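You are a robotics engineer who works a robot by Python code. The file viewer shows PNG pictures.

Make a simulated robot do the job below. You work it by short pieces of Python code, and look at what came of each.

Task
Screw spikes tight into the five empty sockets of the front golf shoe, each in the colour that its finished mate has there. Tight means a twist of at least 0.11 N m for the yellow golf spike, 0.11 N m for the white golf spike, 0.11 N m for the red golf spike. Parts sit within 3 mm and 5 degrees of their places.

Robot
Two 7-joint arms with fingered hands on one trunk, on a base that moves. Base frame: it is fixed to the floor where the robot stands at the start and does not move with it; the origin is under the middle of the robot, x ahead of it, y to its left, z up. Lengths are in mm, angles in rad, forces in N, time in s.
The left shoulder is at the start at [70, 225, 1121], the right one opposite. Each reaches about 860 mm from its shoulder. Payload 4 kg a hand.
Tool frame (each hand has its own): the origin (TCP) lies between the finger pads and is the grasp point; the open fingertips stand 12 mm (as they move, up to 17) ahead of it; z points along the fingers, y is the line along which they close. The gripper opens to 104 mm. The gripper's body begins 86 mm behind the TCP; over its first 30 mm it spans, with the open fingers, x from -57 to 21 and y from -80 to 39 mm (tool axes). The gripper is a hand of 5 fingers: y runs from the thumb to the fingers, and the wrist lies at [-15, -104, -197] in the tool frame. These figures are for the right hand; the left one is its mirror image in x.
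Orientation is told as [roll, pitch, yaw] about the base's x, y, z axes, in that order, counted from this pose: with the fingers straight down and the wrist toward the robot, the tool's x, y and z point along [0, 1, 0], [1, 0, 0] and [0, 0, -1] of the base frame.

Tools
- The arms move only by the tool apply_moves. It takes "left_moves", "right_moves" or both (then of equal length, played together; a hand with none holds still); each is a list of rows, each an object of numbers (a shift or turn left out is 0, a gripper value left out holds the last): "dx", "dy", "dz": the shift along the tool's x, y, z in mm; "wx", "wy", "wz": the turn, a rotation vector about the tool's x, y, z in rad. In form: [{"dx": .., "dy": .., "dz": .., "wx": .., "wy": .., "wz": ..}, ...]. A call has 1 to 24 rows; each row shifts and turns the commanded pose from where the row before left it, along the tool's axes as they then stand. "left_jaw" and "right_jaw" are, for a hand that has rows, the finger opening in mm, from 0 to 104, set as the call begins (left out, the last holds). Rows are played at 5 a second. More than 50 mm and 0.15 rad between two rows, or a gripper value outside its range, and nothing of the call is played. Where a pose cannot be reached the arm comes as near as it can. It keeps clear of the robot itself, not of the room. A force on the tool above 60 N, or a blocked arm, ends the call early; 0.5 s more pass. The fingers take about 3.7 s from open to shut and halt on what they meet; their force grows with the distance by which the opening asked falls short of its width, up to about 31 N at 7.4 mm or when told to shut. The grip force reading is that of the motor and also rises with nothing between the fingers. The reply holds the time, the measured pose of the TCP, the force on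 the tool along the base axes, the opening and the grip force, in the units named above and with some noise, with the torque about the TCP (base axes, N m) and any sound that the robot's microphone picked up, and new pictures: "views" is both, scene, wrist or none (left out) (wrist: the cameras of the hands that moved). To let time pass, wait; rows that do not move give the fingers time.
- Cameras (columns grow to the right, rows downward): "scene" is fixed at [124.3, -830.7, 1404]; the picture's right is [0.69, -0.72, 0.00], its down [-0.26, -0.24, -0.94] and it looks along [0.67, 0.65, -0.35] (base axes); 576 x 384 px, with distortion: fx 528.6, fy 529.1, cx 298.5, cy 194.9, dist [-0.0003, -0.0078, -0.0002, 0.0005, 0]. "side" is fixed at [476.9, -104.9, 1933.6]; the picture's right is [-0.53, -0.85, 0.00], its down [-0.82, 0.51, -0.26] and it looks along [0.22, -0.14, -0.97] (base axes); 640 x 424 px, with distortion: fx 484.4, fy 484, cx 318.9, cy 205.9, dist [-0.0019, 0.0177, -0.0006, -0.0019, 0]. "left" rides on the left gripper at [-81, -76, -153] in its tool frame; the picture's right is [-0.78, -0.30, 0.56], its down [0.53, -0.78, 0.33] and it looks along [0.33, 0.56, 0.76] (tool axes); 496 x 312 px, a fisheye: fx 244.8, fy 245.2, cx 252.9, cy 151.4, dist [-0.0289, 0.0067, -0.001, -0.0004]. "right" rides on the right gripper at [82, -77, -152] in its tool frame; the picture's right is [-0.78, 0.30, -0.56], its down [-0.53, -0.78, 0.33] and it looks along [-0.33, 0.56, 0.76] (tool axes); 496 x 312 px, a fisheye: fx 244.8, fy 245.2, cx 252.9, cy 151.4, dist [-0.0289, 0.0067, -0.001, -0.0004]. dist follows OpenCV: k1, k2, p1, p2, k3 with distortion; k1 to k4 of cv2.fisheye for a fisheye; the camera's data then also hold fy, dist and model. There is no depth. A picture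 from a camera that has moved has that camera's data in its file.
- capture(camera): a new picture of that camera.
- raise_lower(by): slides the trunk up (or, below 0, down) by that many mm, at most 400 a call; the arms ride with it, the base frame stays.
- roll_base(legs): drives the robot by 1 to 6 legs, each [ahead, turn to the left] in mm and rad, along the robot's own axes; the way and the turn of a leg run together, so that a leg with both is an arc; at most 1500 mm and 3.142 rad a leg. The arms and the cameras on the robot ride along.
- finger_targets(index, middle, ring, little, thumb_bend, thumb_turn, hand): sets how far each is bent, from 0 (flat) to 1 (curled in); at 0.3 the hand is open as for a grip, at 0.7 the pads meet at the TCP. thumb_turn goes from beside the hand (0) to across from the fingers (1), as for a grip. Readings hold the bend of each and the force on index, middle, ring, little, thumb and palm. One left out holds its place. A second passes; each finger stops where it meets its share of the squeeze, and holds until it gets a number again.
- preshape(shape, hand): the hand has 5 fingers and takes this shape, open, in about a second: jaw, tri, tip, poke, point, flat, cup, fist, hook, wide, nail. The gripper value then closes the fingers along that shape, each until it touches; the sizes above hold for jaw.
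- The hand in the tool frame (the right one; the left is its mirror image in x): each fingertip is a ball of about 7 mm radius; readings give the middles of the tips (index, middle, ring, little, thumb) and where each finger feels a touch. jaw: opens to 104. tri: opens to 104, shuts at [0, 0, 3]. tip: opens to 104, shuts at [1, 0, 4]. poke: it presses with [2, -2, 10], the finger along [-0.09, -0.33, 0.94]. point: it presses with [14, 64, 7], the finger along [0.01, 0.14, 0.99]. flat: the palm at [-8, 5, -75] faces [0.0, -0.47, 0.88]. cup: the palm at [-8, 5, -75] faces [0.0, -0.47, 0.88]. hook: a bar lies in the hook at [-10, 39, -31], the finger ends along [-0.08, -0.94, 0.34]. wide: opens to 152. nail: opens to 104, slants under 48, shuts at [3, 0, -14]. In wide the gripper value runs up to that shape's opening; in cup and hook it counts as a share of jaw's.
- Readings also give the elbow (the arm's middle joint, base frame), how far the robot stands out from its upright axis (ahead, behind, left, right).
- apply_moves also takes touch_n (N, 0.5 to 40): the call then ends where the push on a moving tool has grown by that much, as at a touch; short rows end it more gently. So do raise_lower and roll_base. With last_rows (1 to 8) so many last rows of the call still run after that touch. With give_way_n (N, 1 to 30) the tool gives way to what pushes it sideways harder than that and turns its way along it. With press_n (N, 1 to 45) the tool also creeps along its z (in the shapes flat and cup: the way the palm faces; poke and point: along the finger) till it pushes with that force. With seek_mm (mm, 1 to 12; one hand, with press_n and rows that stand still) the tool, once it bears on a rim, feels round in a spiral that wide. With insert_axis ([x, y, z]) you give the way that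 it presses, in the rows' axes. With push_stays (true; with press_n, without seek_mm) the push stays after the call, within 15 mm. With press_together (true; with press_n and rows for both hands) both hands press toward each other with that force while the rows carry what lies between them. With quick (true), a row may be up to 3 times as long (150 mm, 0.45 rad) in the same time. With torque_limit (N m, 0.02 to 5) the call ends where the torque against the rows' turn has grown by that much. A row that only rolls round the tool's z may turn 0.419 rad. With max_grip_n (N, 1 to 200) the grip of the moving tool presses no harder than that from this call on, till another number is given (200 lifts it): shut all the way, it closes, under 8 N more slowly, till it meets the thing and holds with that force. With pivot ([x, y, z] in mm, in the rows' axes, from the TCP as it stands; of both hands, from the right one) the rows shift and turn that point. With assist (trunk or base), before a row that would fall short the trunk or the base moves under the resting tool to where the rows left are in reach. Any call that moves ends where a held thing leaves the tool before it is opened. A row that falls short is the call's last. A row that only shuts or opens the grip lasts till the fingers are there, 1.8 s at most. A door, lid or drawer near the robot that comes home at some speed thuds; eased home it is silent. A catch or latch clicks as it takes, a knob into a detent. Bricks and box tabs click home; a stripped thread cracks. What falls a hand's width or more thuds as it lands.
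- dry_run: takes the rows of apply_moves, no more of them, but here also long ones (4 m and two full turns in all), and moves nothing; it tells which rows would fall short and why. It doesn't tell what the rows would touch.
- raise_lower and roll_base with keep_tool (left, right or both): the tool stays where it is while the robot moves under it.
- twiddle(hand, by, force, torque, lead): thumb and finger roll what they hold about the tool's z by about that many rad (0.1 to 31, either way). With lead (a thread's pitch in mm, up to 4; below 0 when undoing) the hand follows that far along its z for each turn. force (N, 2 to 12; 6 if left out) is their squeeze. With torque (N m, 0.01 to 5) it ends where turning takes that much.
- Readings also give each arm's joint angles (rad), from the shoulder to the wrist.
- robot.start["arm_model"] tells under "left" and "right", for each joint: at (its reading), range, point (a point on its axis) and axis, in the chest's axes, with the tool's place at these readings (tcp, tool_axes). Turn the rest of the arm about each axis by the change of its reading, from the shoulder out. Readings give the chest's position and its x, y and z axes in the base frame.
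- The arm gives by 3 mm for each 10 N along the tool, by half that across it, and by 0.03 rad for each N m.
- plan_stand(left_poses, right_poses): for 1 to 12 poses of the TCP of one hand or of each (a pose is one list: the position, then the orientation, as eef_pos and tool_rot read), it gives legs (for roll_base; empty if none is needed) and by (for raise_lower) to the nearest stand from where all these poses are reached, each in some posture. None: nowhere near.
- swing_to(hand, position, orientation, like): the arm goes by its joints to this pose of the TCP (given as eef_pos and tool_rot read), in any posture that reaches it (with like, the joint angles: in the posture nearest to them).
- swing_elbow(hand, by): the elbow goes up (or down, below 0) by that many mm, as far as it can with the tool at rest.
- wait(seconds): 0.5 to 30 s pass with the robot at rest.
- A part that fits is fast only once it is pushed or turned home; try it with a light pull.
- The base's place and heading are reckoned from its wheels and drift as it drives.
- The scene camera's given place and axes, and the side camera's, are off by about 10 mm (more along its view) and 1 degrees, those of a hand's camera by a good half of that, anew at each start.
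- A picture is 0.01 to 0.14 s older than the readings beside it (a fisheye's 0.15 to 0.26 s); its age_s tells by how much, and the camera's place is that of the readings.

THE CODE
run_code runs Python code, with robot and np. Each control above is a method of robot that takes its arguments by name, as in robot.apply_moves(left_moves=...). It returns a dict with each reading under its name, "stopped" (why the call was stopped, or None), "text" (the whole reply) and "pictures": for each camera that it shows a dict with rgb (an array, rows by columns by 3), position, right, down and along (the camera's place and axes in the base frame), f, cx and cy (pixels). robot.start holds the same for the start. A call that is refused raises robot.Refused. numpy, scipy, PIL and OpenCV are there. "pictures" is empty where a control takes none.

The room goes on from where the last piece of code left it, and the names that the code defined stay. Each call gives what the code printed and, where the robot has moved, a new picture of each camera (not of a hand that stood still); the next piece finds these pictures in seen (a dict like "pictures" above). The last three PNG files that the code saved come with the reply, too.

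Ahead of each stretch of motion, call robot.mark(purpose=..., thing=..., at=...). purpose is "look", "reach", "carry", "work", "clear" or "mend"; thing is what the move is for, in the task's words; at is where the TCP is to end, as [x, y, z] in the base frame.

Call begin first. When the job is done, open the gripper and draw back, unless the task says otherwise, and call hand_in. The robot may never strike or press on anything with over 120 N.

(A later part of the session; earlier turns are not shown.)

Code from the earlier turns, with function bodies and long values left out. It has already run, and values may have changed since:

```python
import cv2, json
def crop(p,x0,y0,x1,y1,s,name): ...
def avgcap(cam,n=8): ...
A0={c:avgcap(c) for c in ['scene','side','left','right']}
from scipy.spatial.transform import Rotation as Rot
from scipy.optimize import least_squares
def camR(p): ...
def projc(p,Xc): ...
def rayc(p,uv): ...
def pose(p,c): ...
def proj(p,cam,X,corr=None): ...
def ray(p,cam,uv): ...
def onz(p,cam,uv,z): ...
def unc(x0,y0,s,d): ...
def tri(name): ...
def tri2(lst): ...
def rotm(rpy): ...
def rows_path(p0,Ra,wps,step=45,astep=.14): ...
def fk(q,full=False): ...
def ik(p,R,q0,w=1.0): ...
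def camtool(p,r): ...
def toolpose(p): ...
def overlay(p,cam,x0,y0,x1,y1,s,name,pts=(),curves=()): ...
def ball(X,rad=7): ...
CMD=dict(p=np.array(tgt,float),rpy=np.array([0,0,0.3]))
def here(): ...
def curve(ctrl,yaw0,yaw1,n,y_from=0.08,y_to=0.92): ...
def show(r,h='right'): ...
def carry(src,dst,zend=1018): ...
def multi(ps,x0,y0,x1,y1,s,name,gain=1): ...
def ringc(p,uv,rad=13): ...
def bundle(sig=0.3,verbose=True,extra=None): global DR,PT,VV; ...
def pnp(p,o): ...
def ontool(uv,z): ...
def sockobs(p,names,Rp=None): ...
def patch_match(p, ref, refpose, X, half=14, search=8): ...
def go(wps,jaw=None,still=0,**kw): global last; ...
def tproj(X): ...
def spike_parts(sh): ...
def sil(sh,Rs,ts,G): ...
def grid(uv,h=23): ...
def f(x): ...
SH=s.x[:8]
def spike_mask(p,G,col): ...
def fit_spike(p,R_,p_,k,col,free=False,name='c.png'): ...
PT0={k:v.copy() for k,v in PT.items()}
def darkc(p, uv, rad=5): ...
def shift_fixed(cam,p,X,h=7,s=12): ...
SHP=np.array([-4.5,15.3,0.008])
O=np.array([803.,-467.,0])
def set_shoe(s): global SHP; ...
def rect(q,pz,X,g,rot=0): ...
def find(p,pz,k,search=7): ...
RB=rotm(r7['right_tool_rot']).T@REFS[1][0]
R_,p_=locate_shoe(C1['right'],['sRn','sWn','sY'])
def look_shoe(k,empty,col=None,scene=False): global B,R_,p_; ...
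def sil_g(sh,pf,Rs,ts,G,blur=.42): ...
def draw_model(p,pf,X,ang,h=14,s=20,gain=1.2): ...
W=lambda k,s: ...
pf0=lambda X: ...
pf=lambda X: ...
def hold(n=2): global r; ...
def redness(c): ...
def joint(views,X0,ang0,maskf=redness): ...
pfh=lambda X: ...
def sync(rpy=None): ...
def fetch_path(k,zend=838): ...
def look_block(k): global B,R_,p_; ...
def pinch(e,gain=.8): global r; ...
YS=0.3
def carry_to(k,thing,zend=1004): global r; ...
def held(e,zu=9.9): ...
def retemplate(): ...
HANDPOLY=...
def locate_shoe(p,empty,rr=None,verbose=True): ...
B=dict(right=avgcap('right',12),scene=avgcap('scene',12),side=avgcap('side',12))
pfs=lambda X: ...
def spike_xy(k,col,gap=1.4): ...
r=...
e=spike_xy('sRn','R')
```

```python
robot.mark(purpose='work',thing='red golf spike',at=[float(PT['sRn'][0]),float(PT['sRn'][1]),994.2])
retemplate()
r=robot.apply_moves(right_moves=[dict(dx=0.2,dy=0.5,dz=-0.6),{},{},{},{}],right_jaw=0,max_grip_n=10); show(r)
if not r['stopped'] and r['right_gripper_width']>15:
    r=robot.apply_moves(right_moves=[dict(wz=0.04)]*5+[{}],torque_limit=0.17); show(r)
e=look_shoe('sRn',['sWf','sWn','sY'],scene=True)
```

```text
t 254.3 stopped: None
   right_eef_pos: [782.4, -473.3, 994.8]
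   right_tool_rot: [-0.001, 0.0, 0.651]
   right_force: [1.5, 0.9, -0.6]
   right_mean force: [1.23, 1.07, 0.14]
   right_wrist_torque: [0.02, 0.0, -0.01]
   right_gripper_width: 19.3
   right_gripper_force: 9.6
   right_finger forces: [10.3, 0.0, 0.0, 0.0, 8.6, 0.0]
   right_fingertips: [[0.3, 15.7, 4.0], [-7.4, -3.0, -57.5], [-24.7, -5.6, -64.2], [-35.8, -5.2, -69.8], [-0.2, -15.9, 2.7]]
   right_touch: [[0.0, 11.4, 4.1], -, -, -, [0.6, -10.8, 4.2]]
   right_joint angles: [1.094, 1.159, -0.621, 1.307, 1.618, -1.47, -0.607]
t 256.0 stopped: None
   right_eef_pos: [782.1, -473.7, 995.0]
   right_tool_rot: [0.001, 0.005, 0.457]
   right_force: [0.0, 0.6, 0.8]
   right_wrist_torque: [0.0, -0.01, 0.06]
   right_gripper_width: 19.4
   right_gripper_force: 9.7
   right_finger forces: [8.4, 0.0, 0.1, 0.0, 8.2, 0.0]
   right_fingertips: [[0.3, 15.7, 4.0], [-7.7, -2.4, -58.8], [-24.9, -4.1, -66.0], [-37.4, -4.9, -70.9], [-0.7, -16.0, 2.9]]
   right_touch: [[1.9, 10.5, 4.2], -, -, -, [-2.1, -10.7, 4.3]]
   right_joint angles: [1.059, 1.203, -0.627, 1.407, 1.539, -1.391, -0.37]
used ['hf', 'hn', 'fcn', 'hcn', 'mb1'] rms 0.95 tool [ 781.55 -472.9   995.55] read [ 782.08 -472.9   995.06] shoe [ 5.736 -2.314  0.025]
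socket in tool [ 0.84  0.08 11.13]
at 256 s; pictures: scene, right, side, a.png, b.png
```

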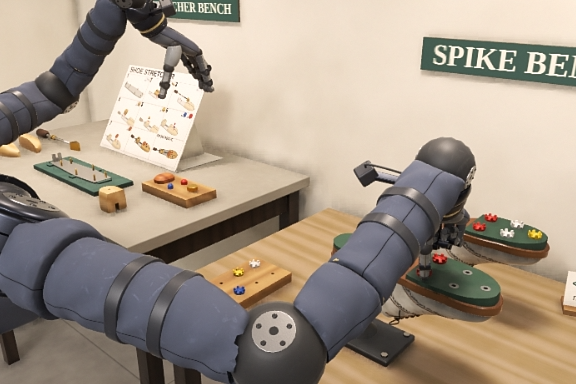

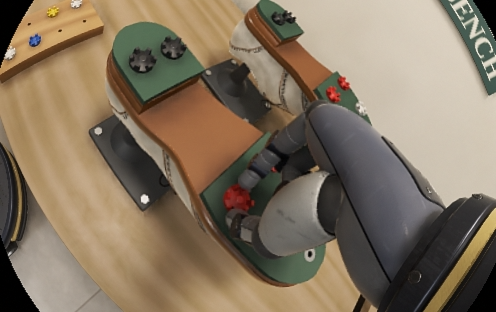

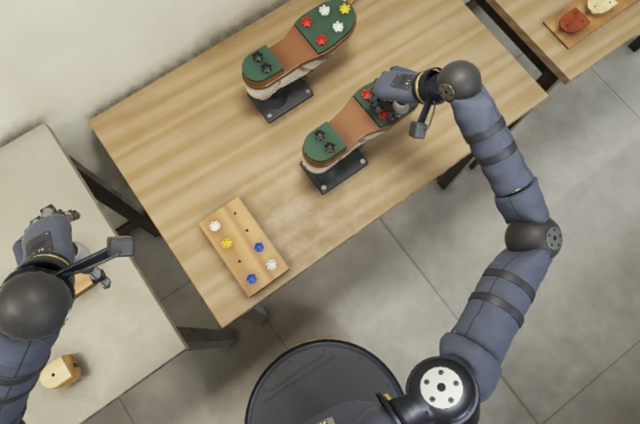

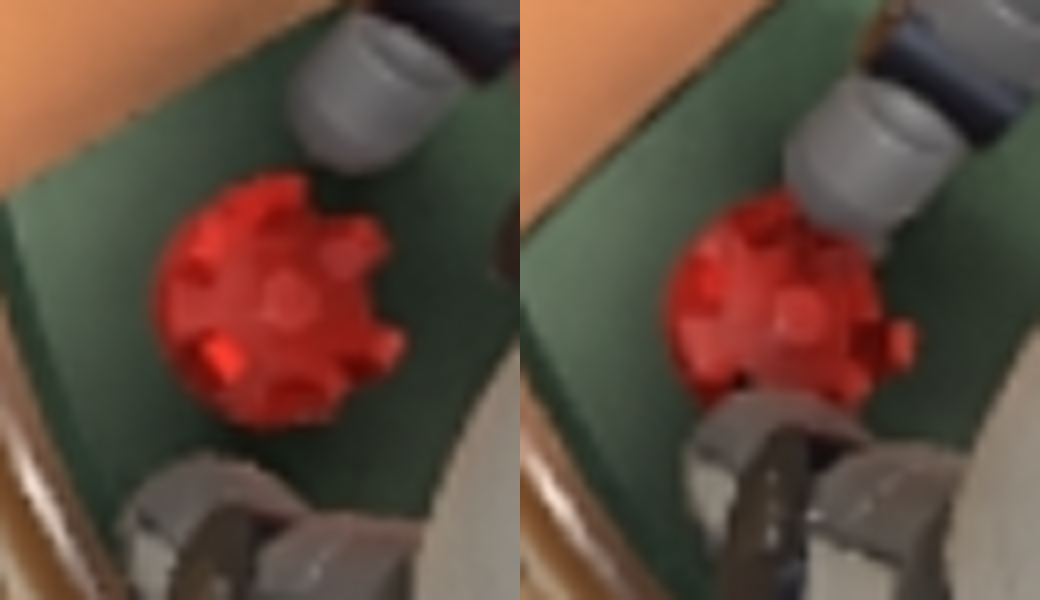

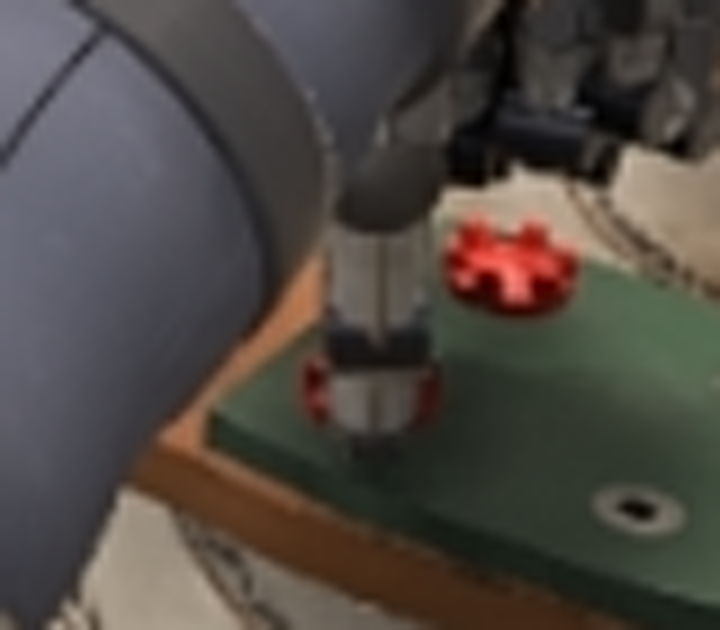

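```python
r=robot.apply_moves(right_moves=[dict(wz=0.04,dz=0.1)]*6+[{}],torque_limit=0.11); show(r)
e=look_shoe('sRn',['sWf','sWn','sY'])
```

```text
t 257.9 stopped: None
   right_eef_pos: [781.5, -472.8, 996.9]
   right_tool_rot: [-0.001, -0.004, 0.215]
   right_force: [0.5, -0.7, 2.4]
   right_wrist_torque: [0.02, 0.02, 0.05]
   right_gripper_width: 17.5
   right_gripper_force: 5.4
   right_finger forces: [4.0, 0.1, 0.1, 0.1, 4.7, 0.0]
   right_fingertips: [[0.3, 15.7, 4.0], [-7.8, -3.0, -56.0], [-25.5, -5.1, -63.2], [-36.0, -5.6, -67.9], [-1.2, -15.9, 1.8]]
   right_touch: [[-0.6, 10.9, 5.8], -, -, -, [0.2, -10.9, 6.3]]
   right_joint angles: [1.033, 1.246, -0.637, 1.527, 1.407, -1.328, -0.056]
used ['hf', 'hn', 'fcn', 'mRn', 'mb1', 'mb2'] rms 2.09 tool [ 781.03 -472.22  997.76] read [ 781.71 -473.17  996.14] shoe [ 5.267 -2.311  0.025]
socket in tool [ 0.15 -0.33 13.34]
at 258 s; pictures: scene, right, side, a.png
```

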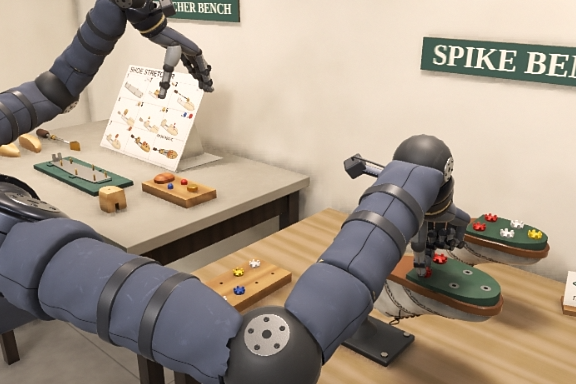

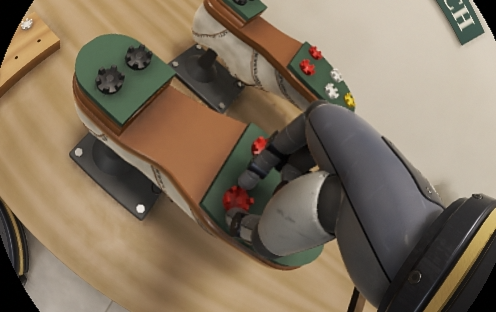

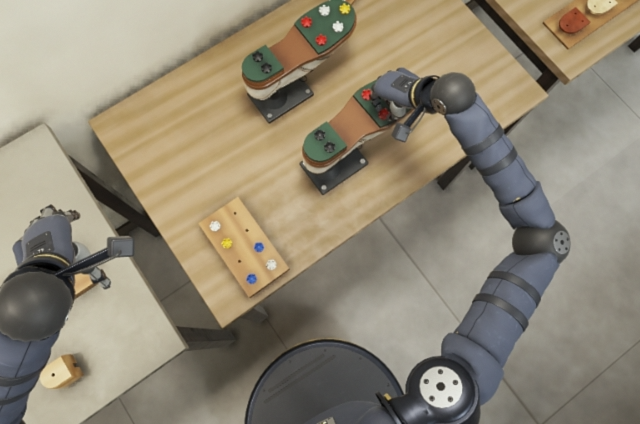

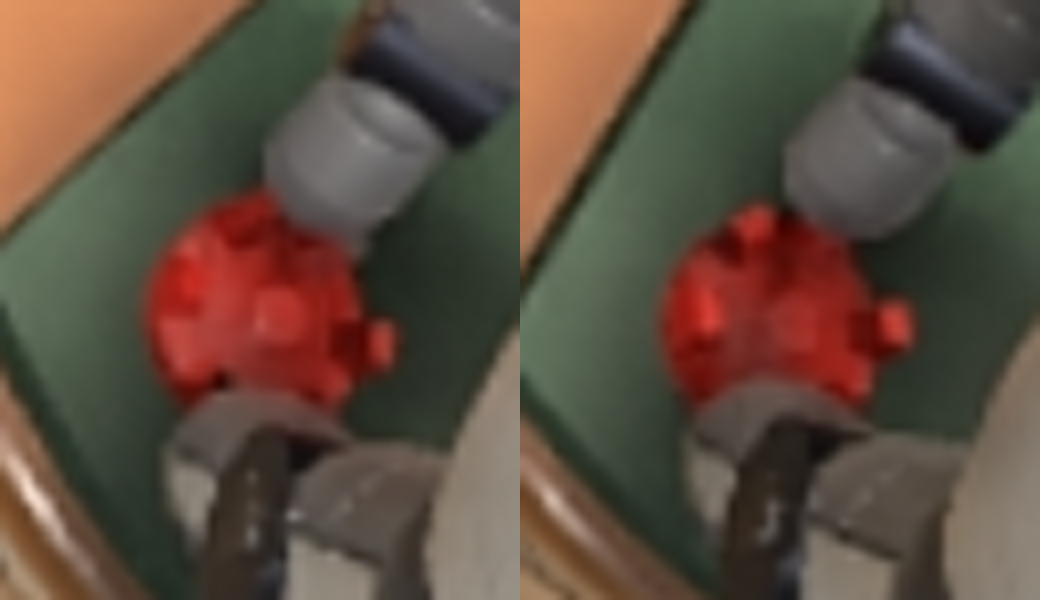

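```python
r=robot.apply_moves(right_moves=[{}]*5,press_n=7); show(r)
e=look_shoe('sRn',['sWf','sWn','sY'])
```

```text
t 259.0 stopped: None
   right_eef_pos: [781.5, -472.6, 996.7]
   right_tool_rot: [-0.003, -0.006, 0.215]
   right_force: [0.0, -0.7, 7.4]
   right_mean force: [0.34, -1.42, 5.12]
   right_wrist_torque: [0.0, 0.03, 0.11]
   right_gripper_width: 17.5
   right_gripper_force: 5.1
   right_finger forces: [5.7, 0.1, 0.0, 0.0, 7.5, 0.1]
   right_fingertips: [[0.3, 15.7, 4.0], [-8.2, -3.0, -52.5], [-24.5, -5.6, -61.8], [-37.3, -7.0, -65.9], [-0.8, -15.9, 2.5]]
   right_touch: [[-1.6, 11.5, 6.5], -, -, -, [-0.1, -11.0, 5.5]]
   right_joint angles: [1.028, 1.248, -0.635, 1.527, 1.407, -1.321, -0.056]
used ['hf', 'hn', 'fcn', 'mRn', 'mb1', 'mb2'] rms 2.16 tool [ 780.82 -471.84  997.13] read [ 781.71 -472.2   995.88] shoe [ 5.238 -2.061  0.025]
socket in tool [ 0.   -0.2  12.71]
at 259 s; pictures: scene, side, a.png
```

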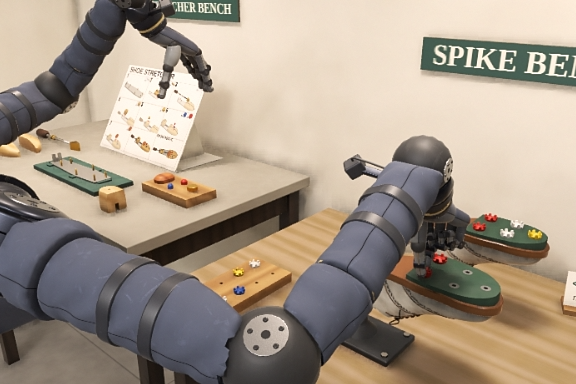

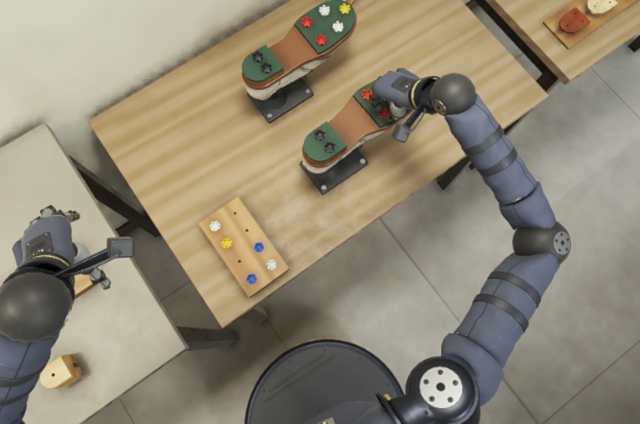

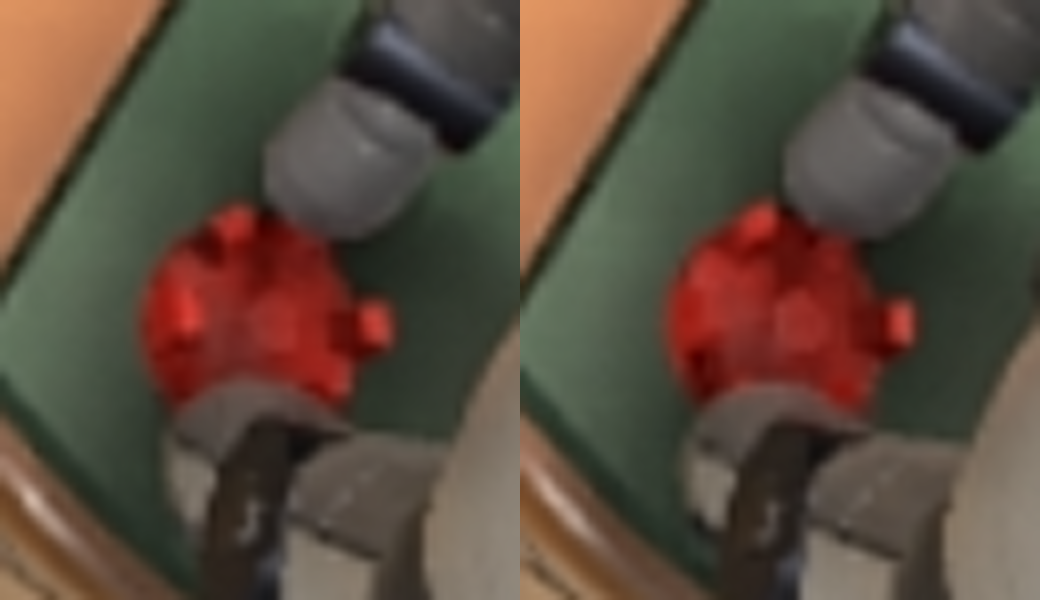

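```python
r=robot.apply_moves(right_moves=[{}]*3,right_jaw=0,max_grip_n=10,press_n=10); show(r)
if not r['stopped'] and r['right_gripper_width']>14:
    r=robot.apply_moves(right_moves=[dict(wz=0.035)]*5+[{}],press_n=10,torque_limit=0.09); show(r)
e=look_shoe('sRn',['sWf','sWn','sY'],scene=True)
```

```text
t 260.1 stopped: None
   right_eef_pos: [781.7, -472.8, 994.5]
   right_tool_rot: [-0.004, -0.006, 0.214]
   right_force: [-0.5, -0.1, 9.2]
   right_mean force: [0.03, -0.99, 8.28]
   right_wrist_torque: [-0.01, 0.07, 0.1]
   right_gripper_width: 17.9
   right_gripper_force: 8.1
   right_finger forces: [6.5, 0.1, 0.1, 0.0, 9.1, 0.1]
   right_fingertips: [[0.3, 15.7, 4.0], [-6.8, -3.0, -54.5], [-24.5, -5.6, -61.8], [-37.3, -7.0, -65.9], [-0.8, -15.9, 2.5]]
   right_touch: [[-1.3, 11.4, 3.8], -, -, -, [0.1, -11.0, 4.6]]
   right_joint angles: [1.025, 1.248, -0.635, 1.525, 1.407, -1.318, -0.058]
t 261.9 stopped: None
   right_eef_pos: [782.8, -470.9, 996.0]
   right_tool_rot: [0.0, -0.01, 0.039]
   right_force: [-0.9, 0.8, 8.1]
   right_wrist_torque: [-0.01, 0.04, 0.13]
   right_gripper_width: 18.7
   right_gripper_force: 9.8
   right_finger forces: [11.4, 0.0, 0.1, 0.0, 10.0, 0.0]
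   right_fingertips: [[1.4, 15.1, 3.7], [-8.2, -2.0, -57.9], [-26.1, -4.4, -64.9], [-37.1, -4.5, -71.3], [-0.2, -16.0, 1.7]]
   right_touch: [[-0.9, 10.9, 4.6], -, -, -, [-0.7, -10.1, 4.6]]
   right_joint angles: [1.018, 1.26, -0.649, 1.597, 1.288, -1.316, 0.178]
used ['mRn', 'mb1', 'mb2'] rms 0.23 tool [ 782.02 -470.72  995.38] read [ 782.07 -470.9   995.44] shoe [ 5.238 -2.061  0.025]
socket in tool [-1.12 -1.48 10.94]
at 262 s; pictures: scene, right, side, a.png, b.png
```

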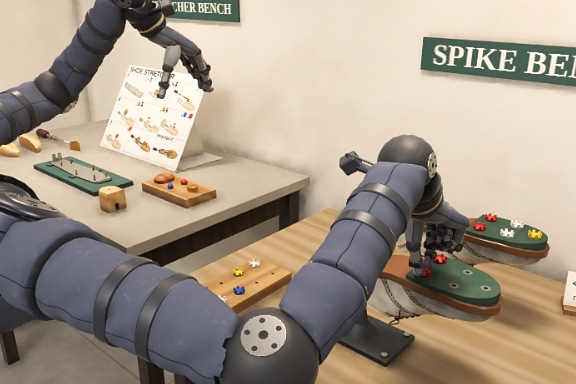

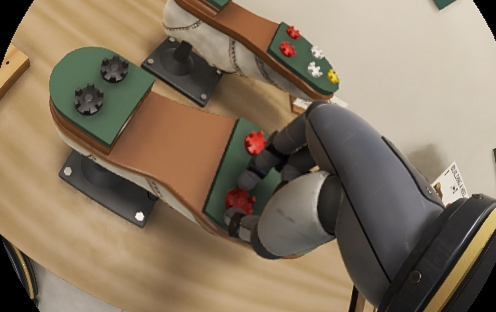

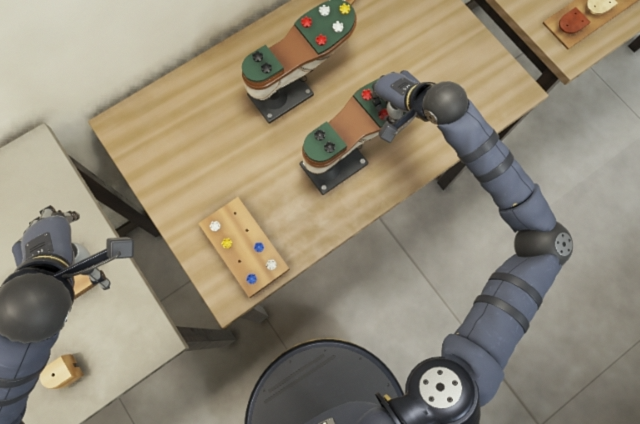

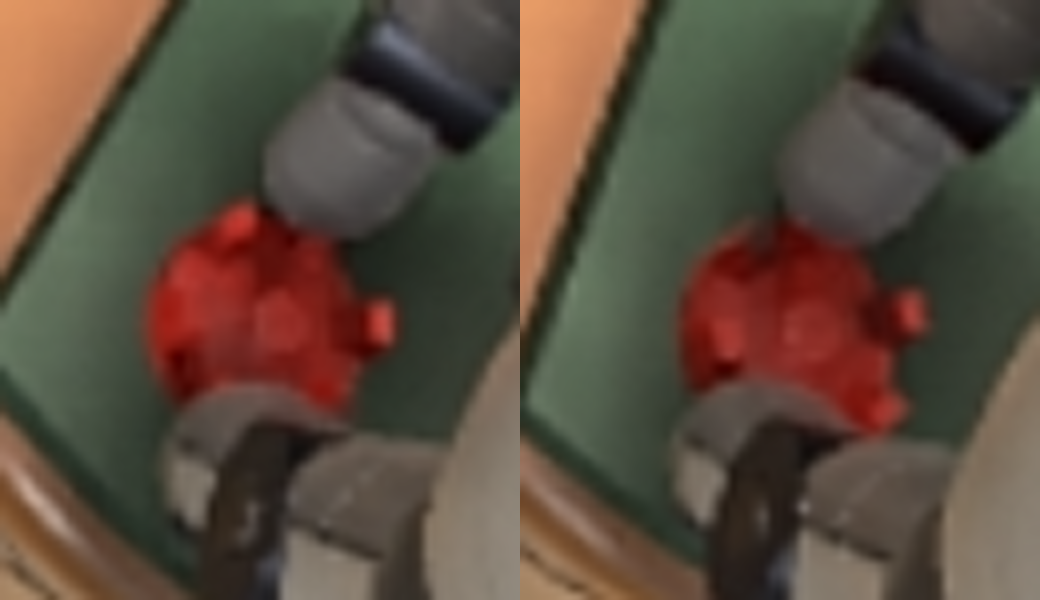

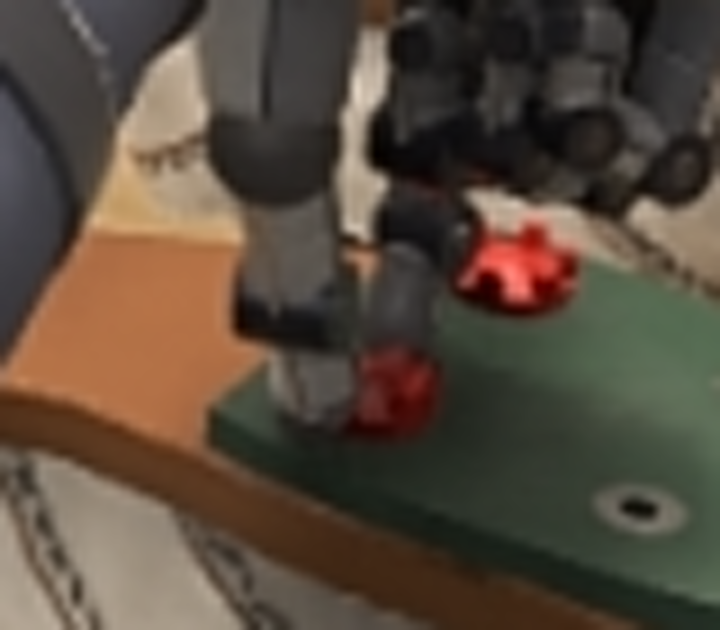

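```python
r=robot.apply_moves(right_moves=[{}]*2+[dict(wz=0.035,dx=-0.1)]*5+[{}],right_jaw=0,max_grip_n=13,press_n=11,torque_limit=0.07); show(r)
hold(2)
e=look_shoe('sRn',['sWf','sWn','sY'],scene=True)
```

```text
t 264.5 stopped: None
   right_eef_pos: [781.8, -470.5, 995.3]
   right_tool_rot: [-0.004, -0.011, -0.129]
   right_force: [0.4, 2.0, 10.5]
   right_wrist_torque: [-0.04, 0.05, 0.21]
   right_gripper_width: 19.0
   right_gripper_force: 12.6
   right_finger forces: [16.4, 0.0, 0.0, 0.0, 13.2, 0.0]
   right_fingertips: [[1.4, 15.1, 3.7], [-8.2, -2.0, -57.9], [-26.1, -4.4, -64.9], [-37.1, -4.5, -71.3], [-0.2, -16.0, 1.7]]
   right_touch: [[-1.1, 11.2, 4.3], -, -, -, [-0.8, -11.2, 3.4]]
   right_joint angles: [1.021, 1.255, -0.661, 1.649, 1.171, -1.354, 0.389]
twist [0.21, 0.23, 0.19] force [0.93, 1.54, 10.55] ['right_touch: [[-0.5, 10.9, 4.3], -, -, -, [0.2, -10.6, 4.7]]']
used ['mRn', 'mb1', 'mb2'] rms 0.58 tool [ 781.74 -469.93  994.16] read [ 782.36 -470.69  994.53] shoe [ 5.238 -2.061  0.025]
socket in tool [-2.04 -0.89  9.74]
at 266 s; pictures: scene, right, side, a.png, b.png
```

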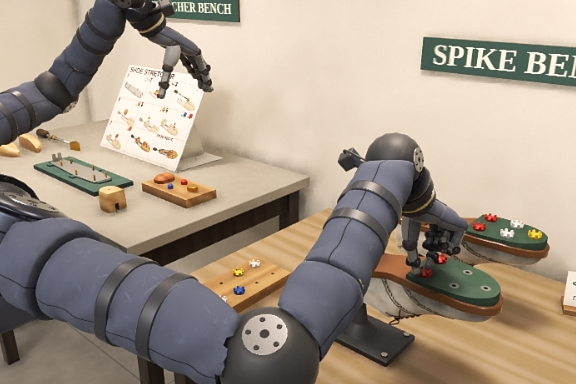

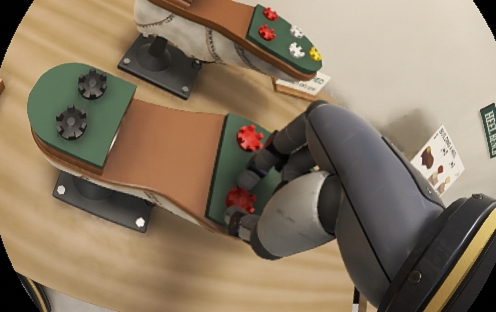

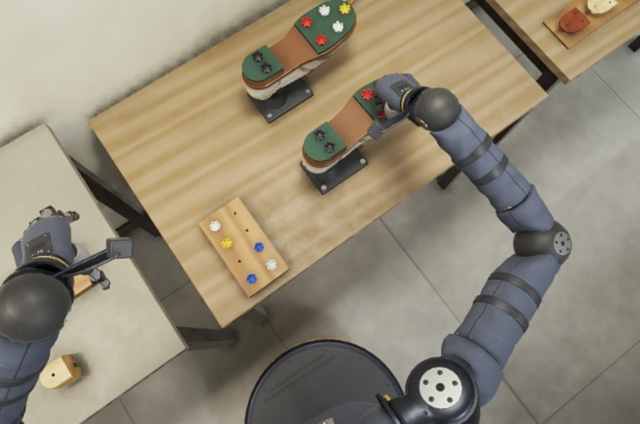

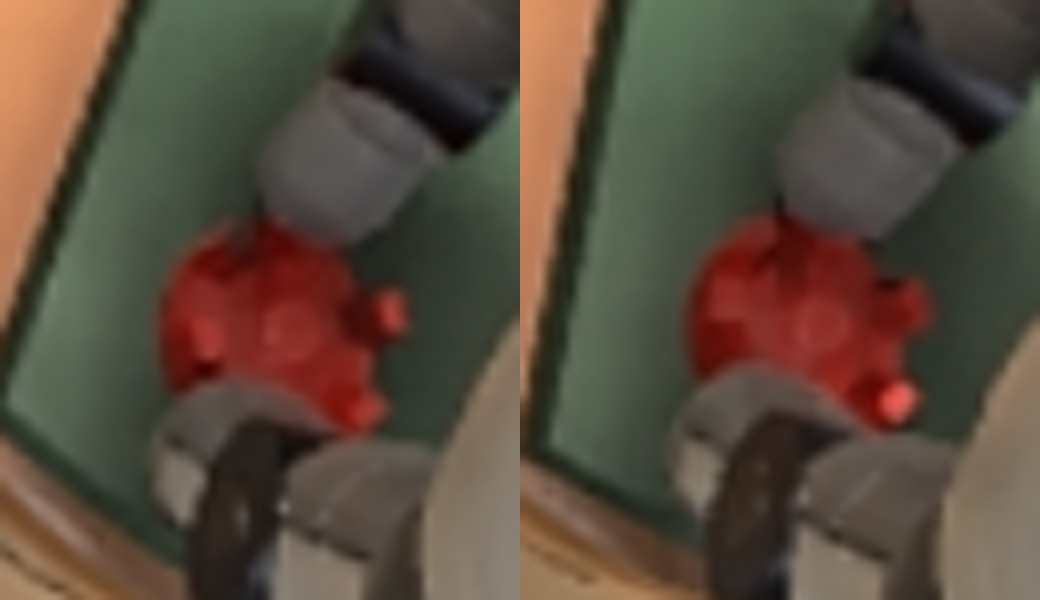

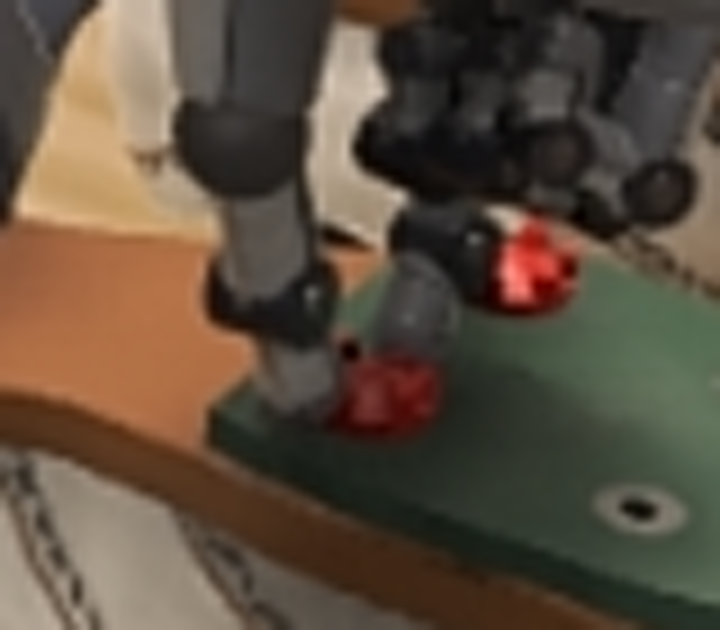

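```python
def release(k,thing):
    global r
    robot.mark(purpose='clear',thing=thing,at=[float(PT[k][0]),float(PT[k][1]),1015.])
    r=robot.apply_moves(right_moves=[dict(dz=-1.5),dict(dz=-2),dict(dz=-3),dict(dz=-6),dict(dz=-7),dict(dz=-4)],right_jaw=33); show(r)
def fetch(k,thing):
    global r
    sync([0,0,r['right_tool_rot'][2]]);CMD['rpy'][:2]=0.6*np.array(r['right_tool_rot'][:2])
    w=fetch_path(k)
    d=robot.dry_run(right_moves=rows_path(CMD['p'],rotm(CMD['rpy']),w));print(d['text'].split('\n')[0])
    assert 'short' not in d['text']
    robot.mark(purpose='reach',thing=thing,at=[float(PT[k][0]),float(PT[k][1]),834.])
    r=go(w,still=2)
release('sRn','red golf spike')
Bx=avgcap('right',8);crop(Bx,255,55,345,125,10,'c.png')
fetch('W1','white golf spike')
e=look_block('W1')
F={c:avgcap(c) for c in('scene','side')}
def shoe_fixed(F,empty):
    res={}
    for cam,h in(('side',5),('scene',5)):
        D=[];X=[]
        for k in list(empty)+['hf','hn']+(['fcn','fcf'] if cam=='side' else []):
            d,mx=shift_fixed(cam,F[cam],PT0[k],h=h,s=8)
            if mx>.85: D.append(d[:2]);X.append(PT0[k]-O)
        ref=[shift_fixed(cam,F[cam],PT0[k],h=7,s=3) for k in('mRn','mWn','mY','mhn')]
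        ref=np.mean([d[:2] for d,mx in ref if mx>.9],0)
        M=np.vstack([[[1,0,-x[1]],[0,1,x[0]]] for x in X]);b=(np.array(D)-ref).ravel()
        s=np.linalg.lstsq(M,b,rcond=None)[0];res[cam]=s;print(cam,len(X),s.round(3),'res',np.std(M@s-b).round(2),'ref',ref.round(2))
    return res
res=shoe_fixed(F,['sWf','sWn','sY'])
crop(F['scene'],320,220,520,330,6,'b.png')
```

```text
t 267.7 stopped: None
   right_eef_pos: [783.1, -472.0, 1010.3]
   right_tool_rot: [-0.003, -0.003, -0.14]
   right_force: [-0.7, 0.2, 0.2]
   right_wrist_torque: [0.0, 0.0, 0.0]
   right_gripper_width: 33.8
   right_gripper_force: 0.0
   right_finger forces: [0.0, 0.1, 0.1, 0.0, 0.0, 0.1]
   right_fingertips: [[-0.4, 24.0, 3.7], [-8.5, -3.9, -46.9], [-24.7, -6.8, -55.2], [-36.7, -8.3, -61.9], [-0.1, -24.8, 2.8]]
   right_joint angles: [1.068, 1.234, -0.653, 1.637, 1.164, -1.417, 0.389]
every row is in reach
t 272.2 stopped: None
   right_eef_pos: [807.2, -46.5, 837.5]
   right_tool_rot: [-0.001, 0.0, 0.583]
   right_force: [0.5, -0.3, 1.3]
   right_mean force: [0.13, 0.08, -0.3]
   right_wrist_torque: [0.02, -0.04, 0.01]
   right_gripper_width: 33.8
   right_gripper_force: 0.0
   right_finger forces: [0.0, 0.1, 0.0, 0.0, 0.0, 0.0]
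   right_fingertips: [[-0.4, 24.0, 3.7], [-8.5, -3.9, -46.9], [-24.7, -6.8, -55.2], [-36.7, -8.3, -61.9], [-0.1, -24.8, 2.8]]
   right_joint angles: [1.004, 0.473, -1.059, 1.667, 0.817, -1.225, 0.428]
used ['W1', 'Y'] rms 0.76 tool [808.05 -46.37 837.21] read [807.34 -47.2  836.61] spike in tool [ 0.7  -0.83  8.46]
Traceback (most recent call last):
  File "code62", line 31, in <module>
    res=shoe_fixed(F,['sWf','sWn','sY'])
  File "code62", line 26, in shoe_fixed
    ref=[shift_fixed(cam,F[cam],PT0[k],h=7,s=3) for k in('mRn','mWn','mY','mhn')]
         ~~~~~~~~~~~^^^^^^^^^^^^^^^^^^^^^^^^^^^
  File "code28", line 21, in shift_fixed
    T=up(A0[cam]['rgbf'][v-h:v+h+1,u-h:u+h+1]);I=up(p['rgbf'][v-h-s:v+h+s+1,u-h-s:u+h+s+1])
                                                 ~~^^^^^^^^^^^^^^^^^^^^^^^^^^^^^^^^^^^^^^^^
  File "code28", line 20, in <lambda>
    up=lambda a:cv2.resize(a,None,fx=10,fy=10,interpolation=cv2.INTER_CUBIC)
                ~~~~~~~~~~^^^^^^^^^^^^^^^^^^^^^^^^^^^^^^^^^^^^^^^^^^^^^^^^^^
cv2.error: OpenCV(4.12.0) /io/opencv/modules/imgproc/src/resize.cpp:4208: error: (-215:Assertion failed) !ssize.empty() in function 'resize'
at 272 s; pictures: scene, right, side, c.png, a.png
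```

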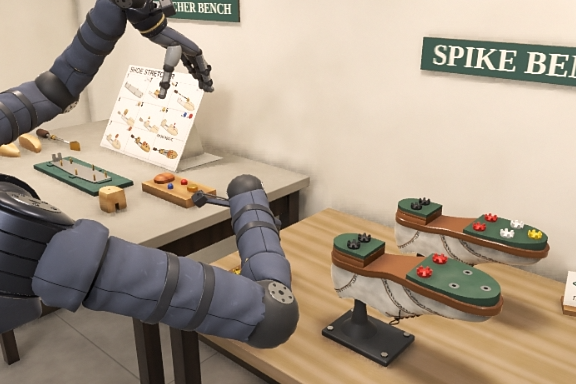

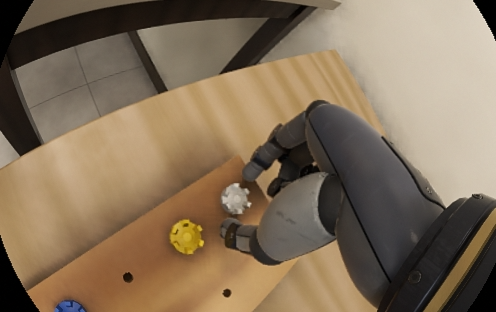

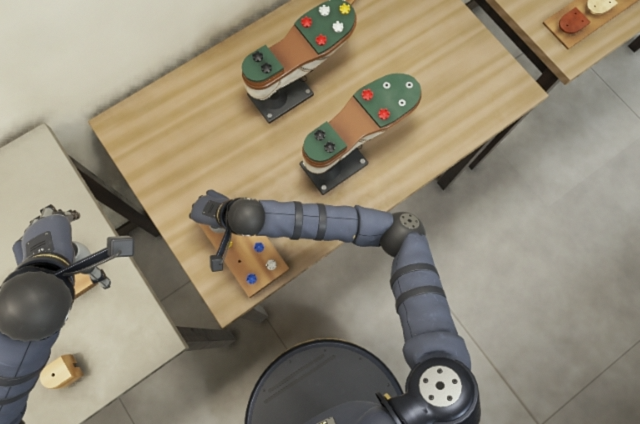

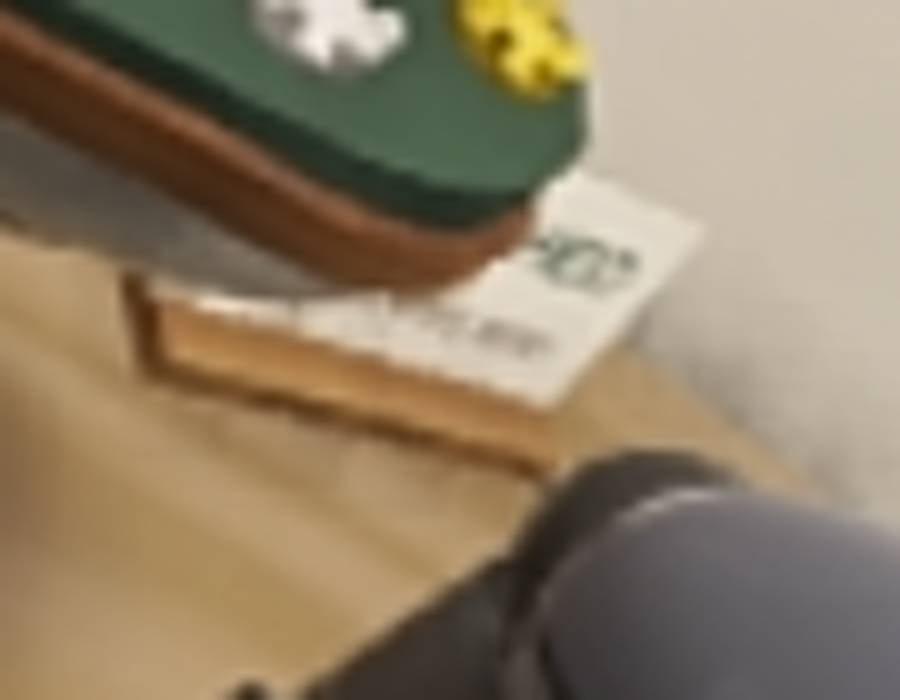

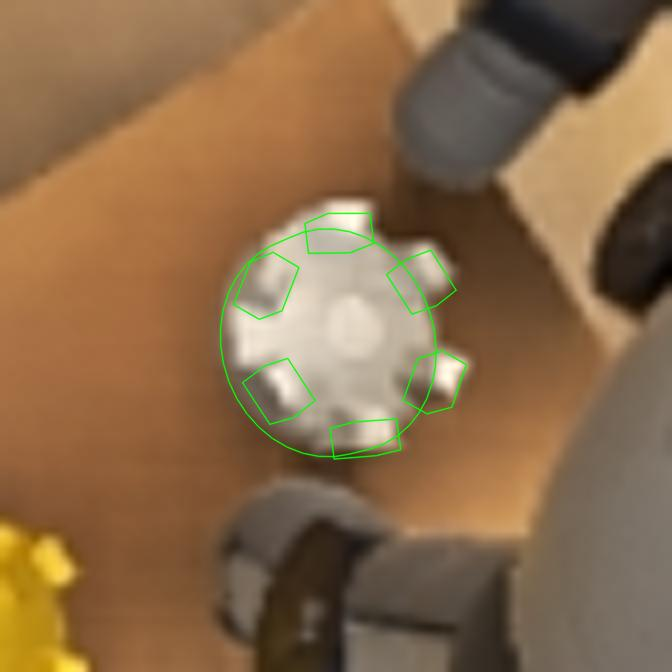

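```python
def shoe_fixed(F,empty):
    res={}
    for cam,h in(('side',5),('scene',5)):
        D=[];X=[]
        for k in list(empty)+['hf','hn']+(['fcn','fcf'] if cam=='side' else []):
            d,mx=shift_fixed(cam,F[cam],PT0[k],h=h,s=8)
            if mx>.85: D.append(d[:2]);X.append(PT0[k]-O)
        ref=[shift_fixed(cam,F[cam],PT0[k],h=7,s=3) for k in('mRn','mWn','mRf','mhn')]
        ref=np.mean([d[:2] for d,mx in ref if mx>.9],0)
        M=np.vstack([[[1,0,-x[1]],[0,1,x[0]]] for x in X]);b=(np.array(D)-ref).ravel()
        s=np.linalg.lstsq(M,b,rcond=None)[0];res[cam]=s;print(cam,len(X),s.round(3),'res',np.std(M@s-b).round(2),'ref',ref.round(2))
    return res
res=shoe_fixed(F,['sWf','sWn','sY'])
def pinch(e,gain=.6):
    global r
    d=np.array([(e[0]-0.1)*gain,(e[1]+0.3)*gain,e[2]-4.6])
    r=robot.apply_moves(right_moves=[dict(dx=float(d[0]),dy=float(d[1]),dz=float(d[2]*.5)),dict(dz=float(d[2]*.35)),dict(dz=float(d[2]*.15))]);print(r['right_eef_pos'],r['right_finger forces'])
    CMD['p']+=rotm(CMD['rpy'])@d
    r=robot.apply_moves(right_moves=[{}]*4,right_jaw=0,max_grip_n=11);show(r)
pinch([0.6,0.3,8.4])
e=look_block('W1')
```

```text
side 7 [ 5.82  -2.777  0.025] res 0.13 ref [0. 0.]
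scene 5 [ 5.668 -2.886  0.025] res 0.12 ref [0. 0.]
[807.3, -47.2, 833.8] [0.1, 0.0, 0.1, 0.1, 0.7, 0.1]
t 275.0 stopped: None
   right_eef_pos: [807.4, -47.2, 833.7]
   right_tool_rot: [-0.001, 0.0, 0.583]
   right_force: [0.0, -0.6, 0.5]
   right_mean force: [0.0, -0.07, 1.16]
   right_wrist_torque: [0.02, 0.04, -0.01]
   right_gripper_width: 20.7
   right_gripper_force: 5.4
   right_finger forces: [4.9, 0.1, 0.0, 0.0, 5.4, 0.0]
   right_fingertips: [[0.2, 16.3, 3.8], [-8.0, -3.3, -55.6], [-25.2, -7.4, -62.7], [-36.5, -7.2, -68.2], [0.5, -16.2, 2.8]]
   right_touch: [[1.0, 13.2, 3.9], -, -, -, [1.4, -10.9, 4.3]]
   right_joint angles: [0.997, 0.475, -1.061, 1.667, 0.813, -1.22, 0.428]
used ['W1', 'Y'] rms 1.23 tool [807.21 -46.56 833.71] read [806.7  -47.11 833.34] spike in tool [ 0.39 -0.03  4.97]
at 275 s; pictures: scene, right, side, a.png
```

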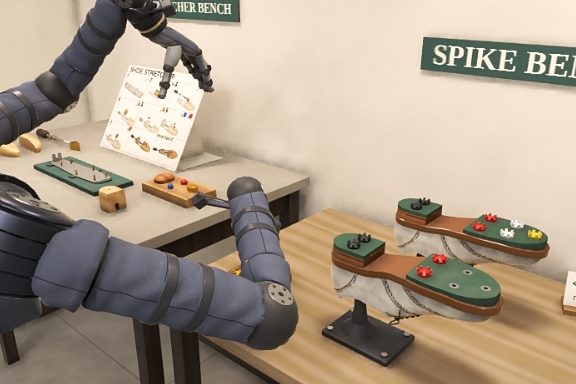

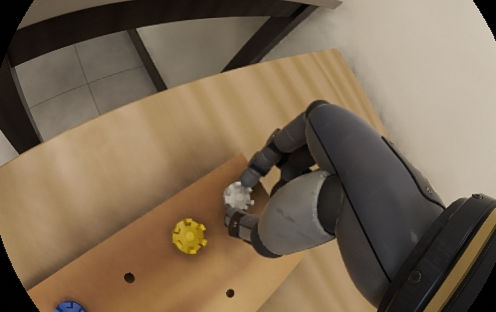

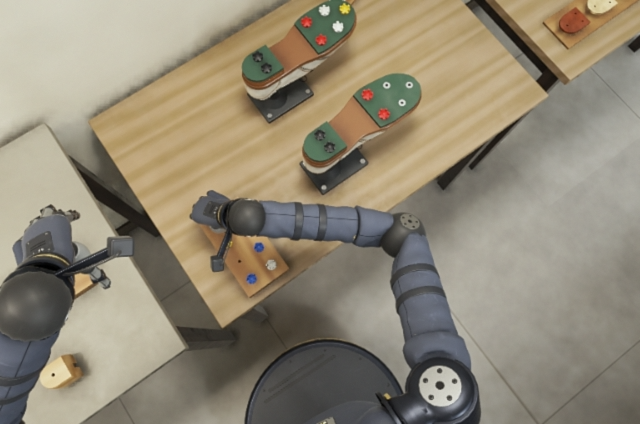

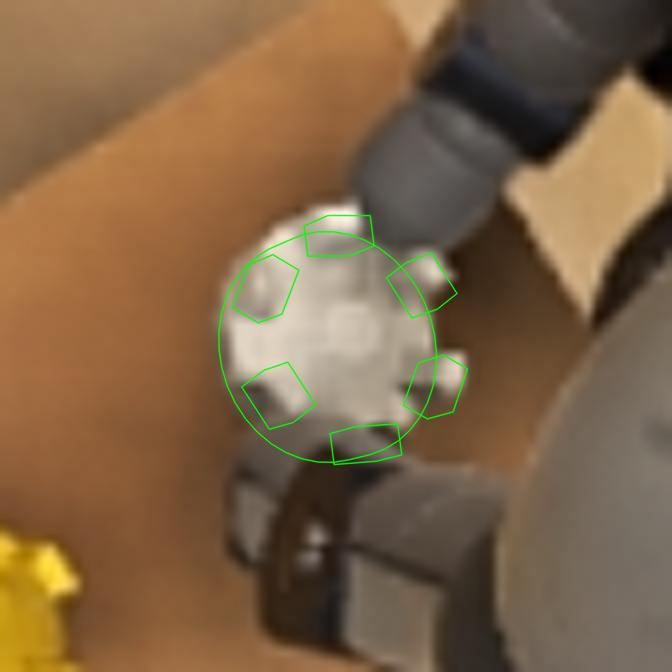

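```python
set_shoe((res['side']+res['scene'])/2)
def carry_to(k,thing,sp,zend=1001.5):
    global r
    a=CMD['p'].copy();b=PT[k]-rotm([0,0,YS])@[sp[0],sp[1],0]+[-0.3,-0.5,0]
    ctrl=[a,a+[0,0,40],a+[0,0,90],[a[0]*.85+b[0]*.15,a[1]-30,1020],[a[0]*.55+b[0]*.45,-240,1056],[b[0]*.9+a[0]*.1,b[1]+70,1056],[b[0],b[1],1046],[b[0],b[1],1020],[b[0],b[1],zend+3]]
    w=curve(ctrl,0.58,YS,20)+[([b[0],b[1],zend+1.2],[0,0,YS]),([b[0],b[1],zend],[0,0,YS])]
    rows=rows_path(CMD['p'],rotm(CMD['rpy']),w)
    d=robot.dry_run(right_moves=rows);print(d['text'].split('\n')[0],len(rows))
    assert 'short' not in d['text']
    robot.mark(purpose='carry',thing=thing,at=[float(b[0]),float(b[1]),997.])
    r=go(w,still=min(2,24-len(rows)),max_grip_n=10);print('cmd',CMD['p'])
def first_look(k,empty,col):
    # the shoe's pose is known from the fixed cameras; find the hand
    global B,R_,p_
    old=B['right'];B={c:avgcap(c,6) for c in('right','scene')};p=B['right']
    Rr=rotm(r['right_tool_rot'])@RB;pr=(np.array(r['right_eef_pos'])+toolpose(p)[1])/2+[0.2,0.7,-0.3];o={}
    for j in list(empty)+['mRn','mb1','mb2']:
        uv0=tproj((PT[j]-pr)@Rr)[0]
        if 12<uv0[0]<480 and 10<uv0[1]<302 and cv2.pointPolygonTest(HANDPOLY,(float(uv0[0]),float(uv0[1])),True)<-6:
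            uv,mx=find(p,(Rr,pr),j)
            if mx>.85:o[j]=uv
    X=np.array([PT[j] for j in o]).reshape(-1,3);U=np.array(list(o.values())).reshape(-1,2);sg=np.array([.15 if j[0]=='s' else .35 for j in o])[:,None]
    f=lambda x:np.r_[((tproj((X-pr-x[:3])@(Rot.from_rotvec(x[3:]).as_matrix()@Rr))-U)/sg).ravel() if len(o) else [],x[:3]/.6,x[3:]/.001]
    s=least_squares(f,np.zeros(6),loss='soft_l1',f_scale=2,x_scale=[1,1,1,.003,.003,.003])
    R_=Rot.from_rotvec(s.x[3:]).as_matrix()@Rr;p_=pr+s.x[:3];e=R_.T@(PT[k]-p_)
    print('used',list(o),'tool',p_.round(2),'read',pr.round(2),'socket in tool',e.round(2));retemplate()
    multi([old,p],218,178,262,222,16,'a.png',1.0 if col=='W' else 1.3)
    u,v=proj(A0['scene'],'scene',PT[k])[0].round().astype(int);crop(B['scene'],u-40,v-45,u+40,v+25,9,'b.png')
    return e
carry_to('sWf','white golf spike',(0.6,0.7))
e=first_look('sWf',['sWn','sY'],'W');held(e,9.3)
```

```text
every row is in reach 22
t 279.9 stopped: None
   right_eef_pos: [835.9, -521.5, 1000.8]
   right_tool_rot: [-0.001, 0.003, 0.3]
   right_force: [-0.2, -0.7, 0.8]
   right_mean force: [0.13, -0.12, -0.06]
   right_wrist_torque: [-0.02, -0.02, 0.02]
   right_gripper_width: 19.7
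   right_gripper_force: 4.4
   right_finger forces: [4.0, 0.0, 0.1, 0.0, 4.1, 0.1]
   right_fingertips: [[0.2, 16.3, 3.8], [-8.4, -2.6, -56.9], [-25.1, -5.0, -63.7], [-37.6, -6.7, -69.9], [-0.4, -17.4, 3.2]]
   right_touch: [[0.8, 11.9, 4.9], -, -, -, [0.1, -10.6, 3.5]]
   right_joint angles: [1.222, 1.03, -0.63, 1.073, 1.339, -1.433, -0.419]
cmd [ 835.1963829  -519.31197978 1001.5       ]
used ['sWn', 'mRn', 'mb1', 'mb2'] tool [ 835.58 -520.2  1000.76] read [ 835.79 -521.01 1000.77] socket in tool [ 1.97  1.07 16.35]
at 280 s; pictures: scene, right, side, a.png, b.png, c.png
```

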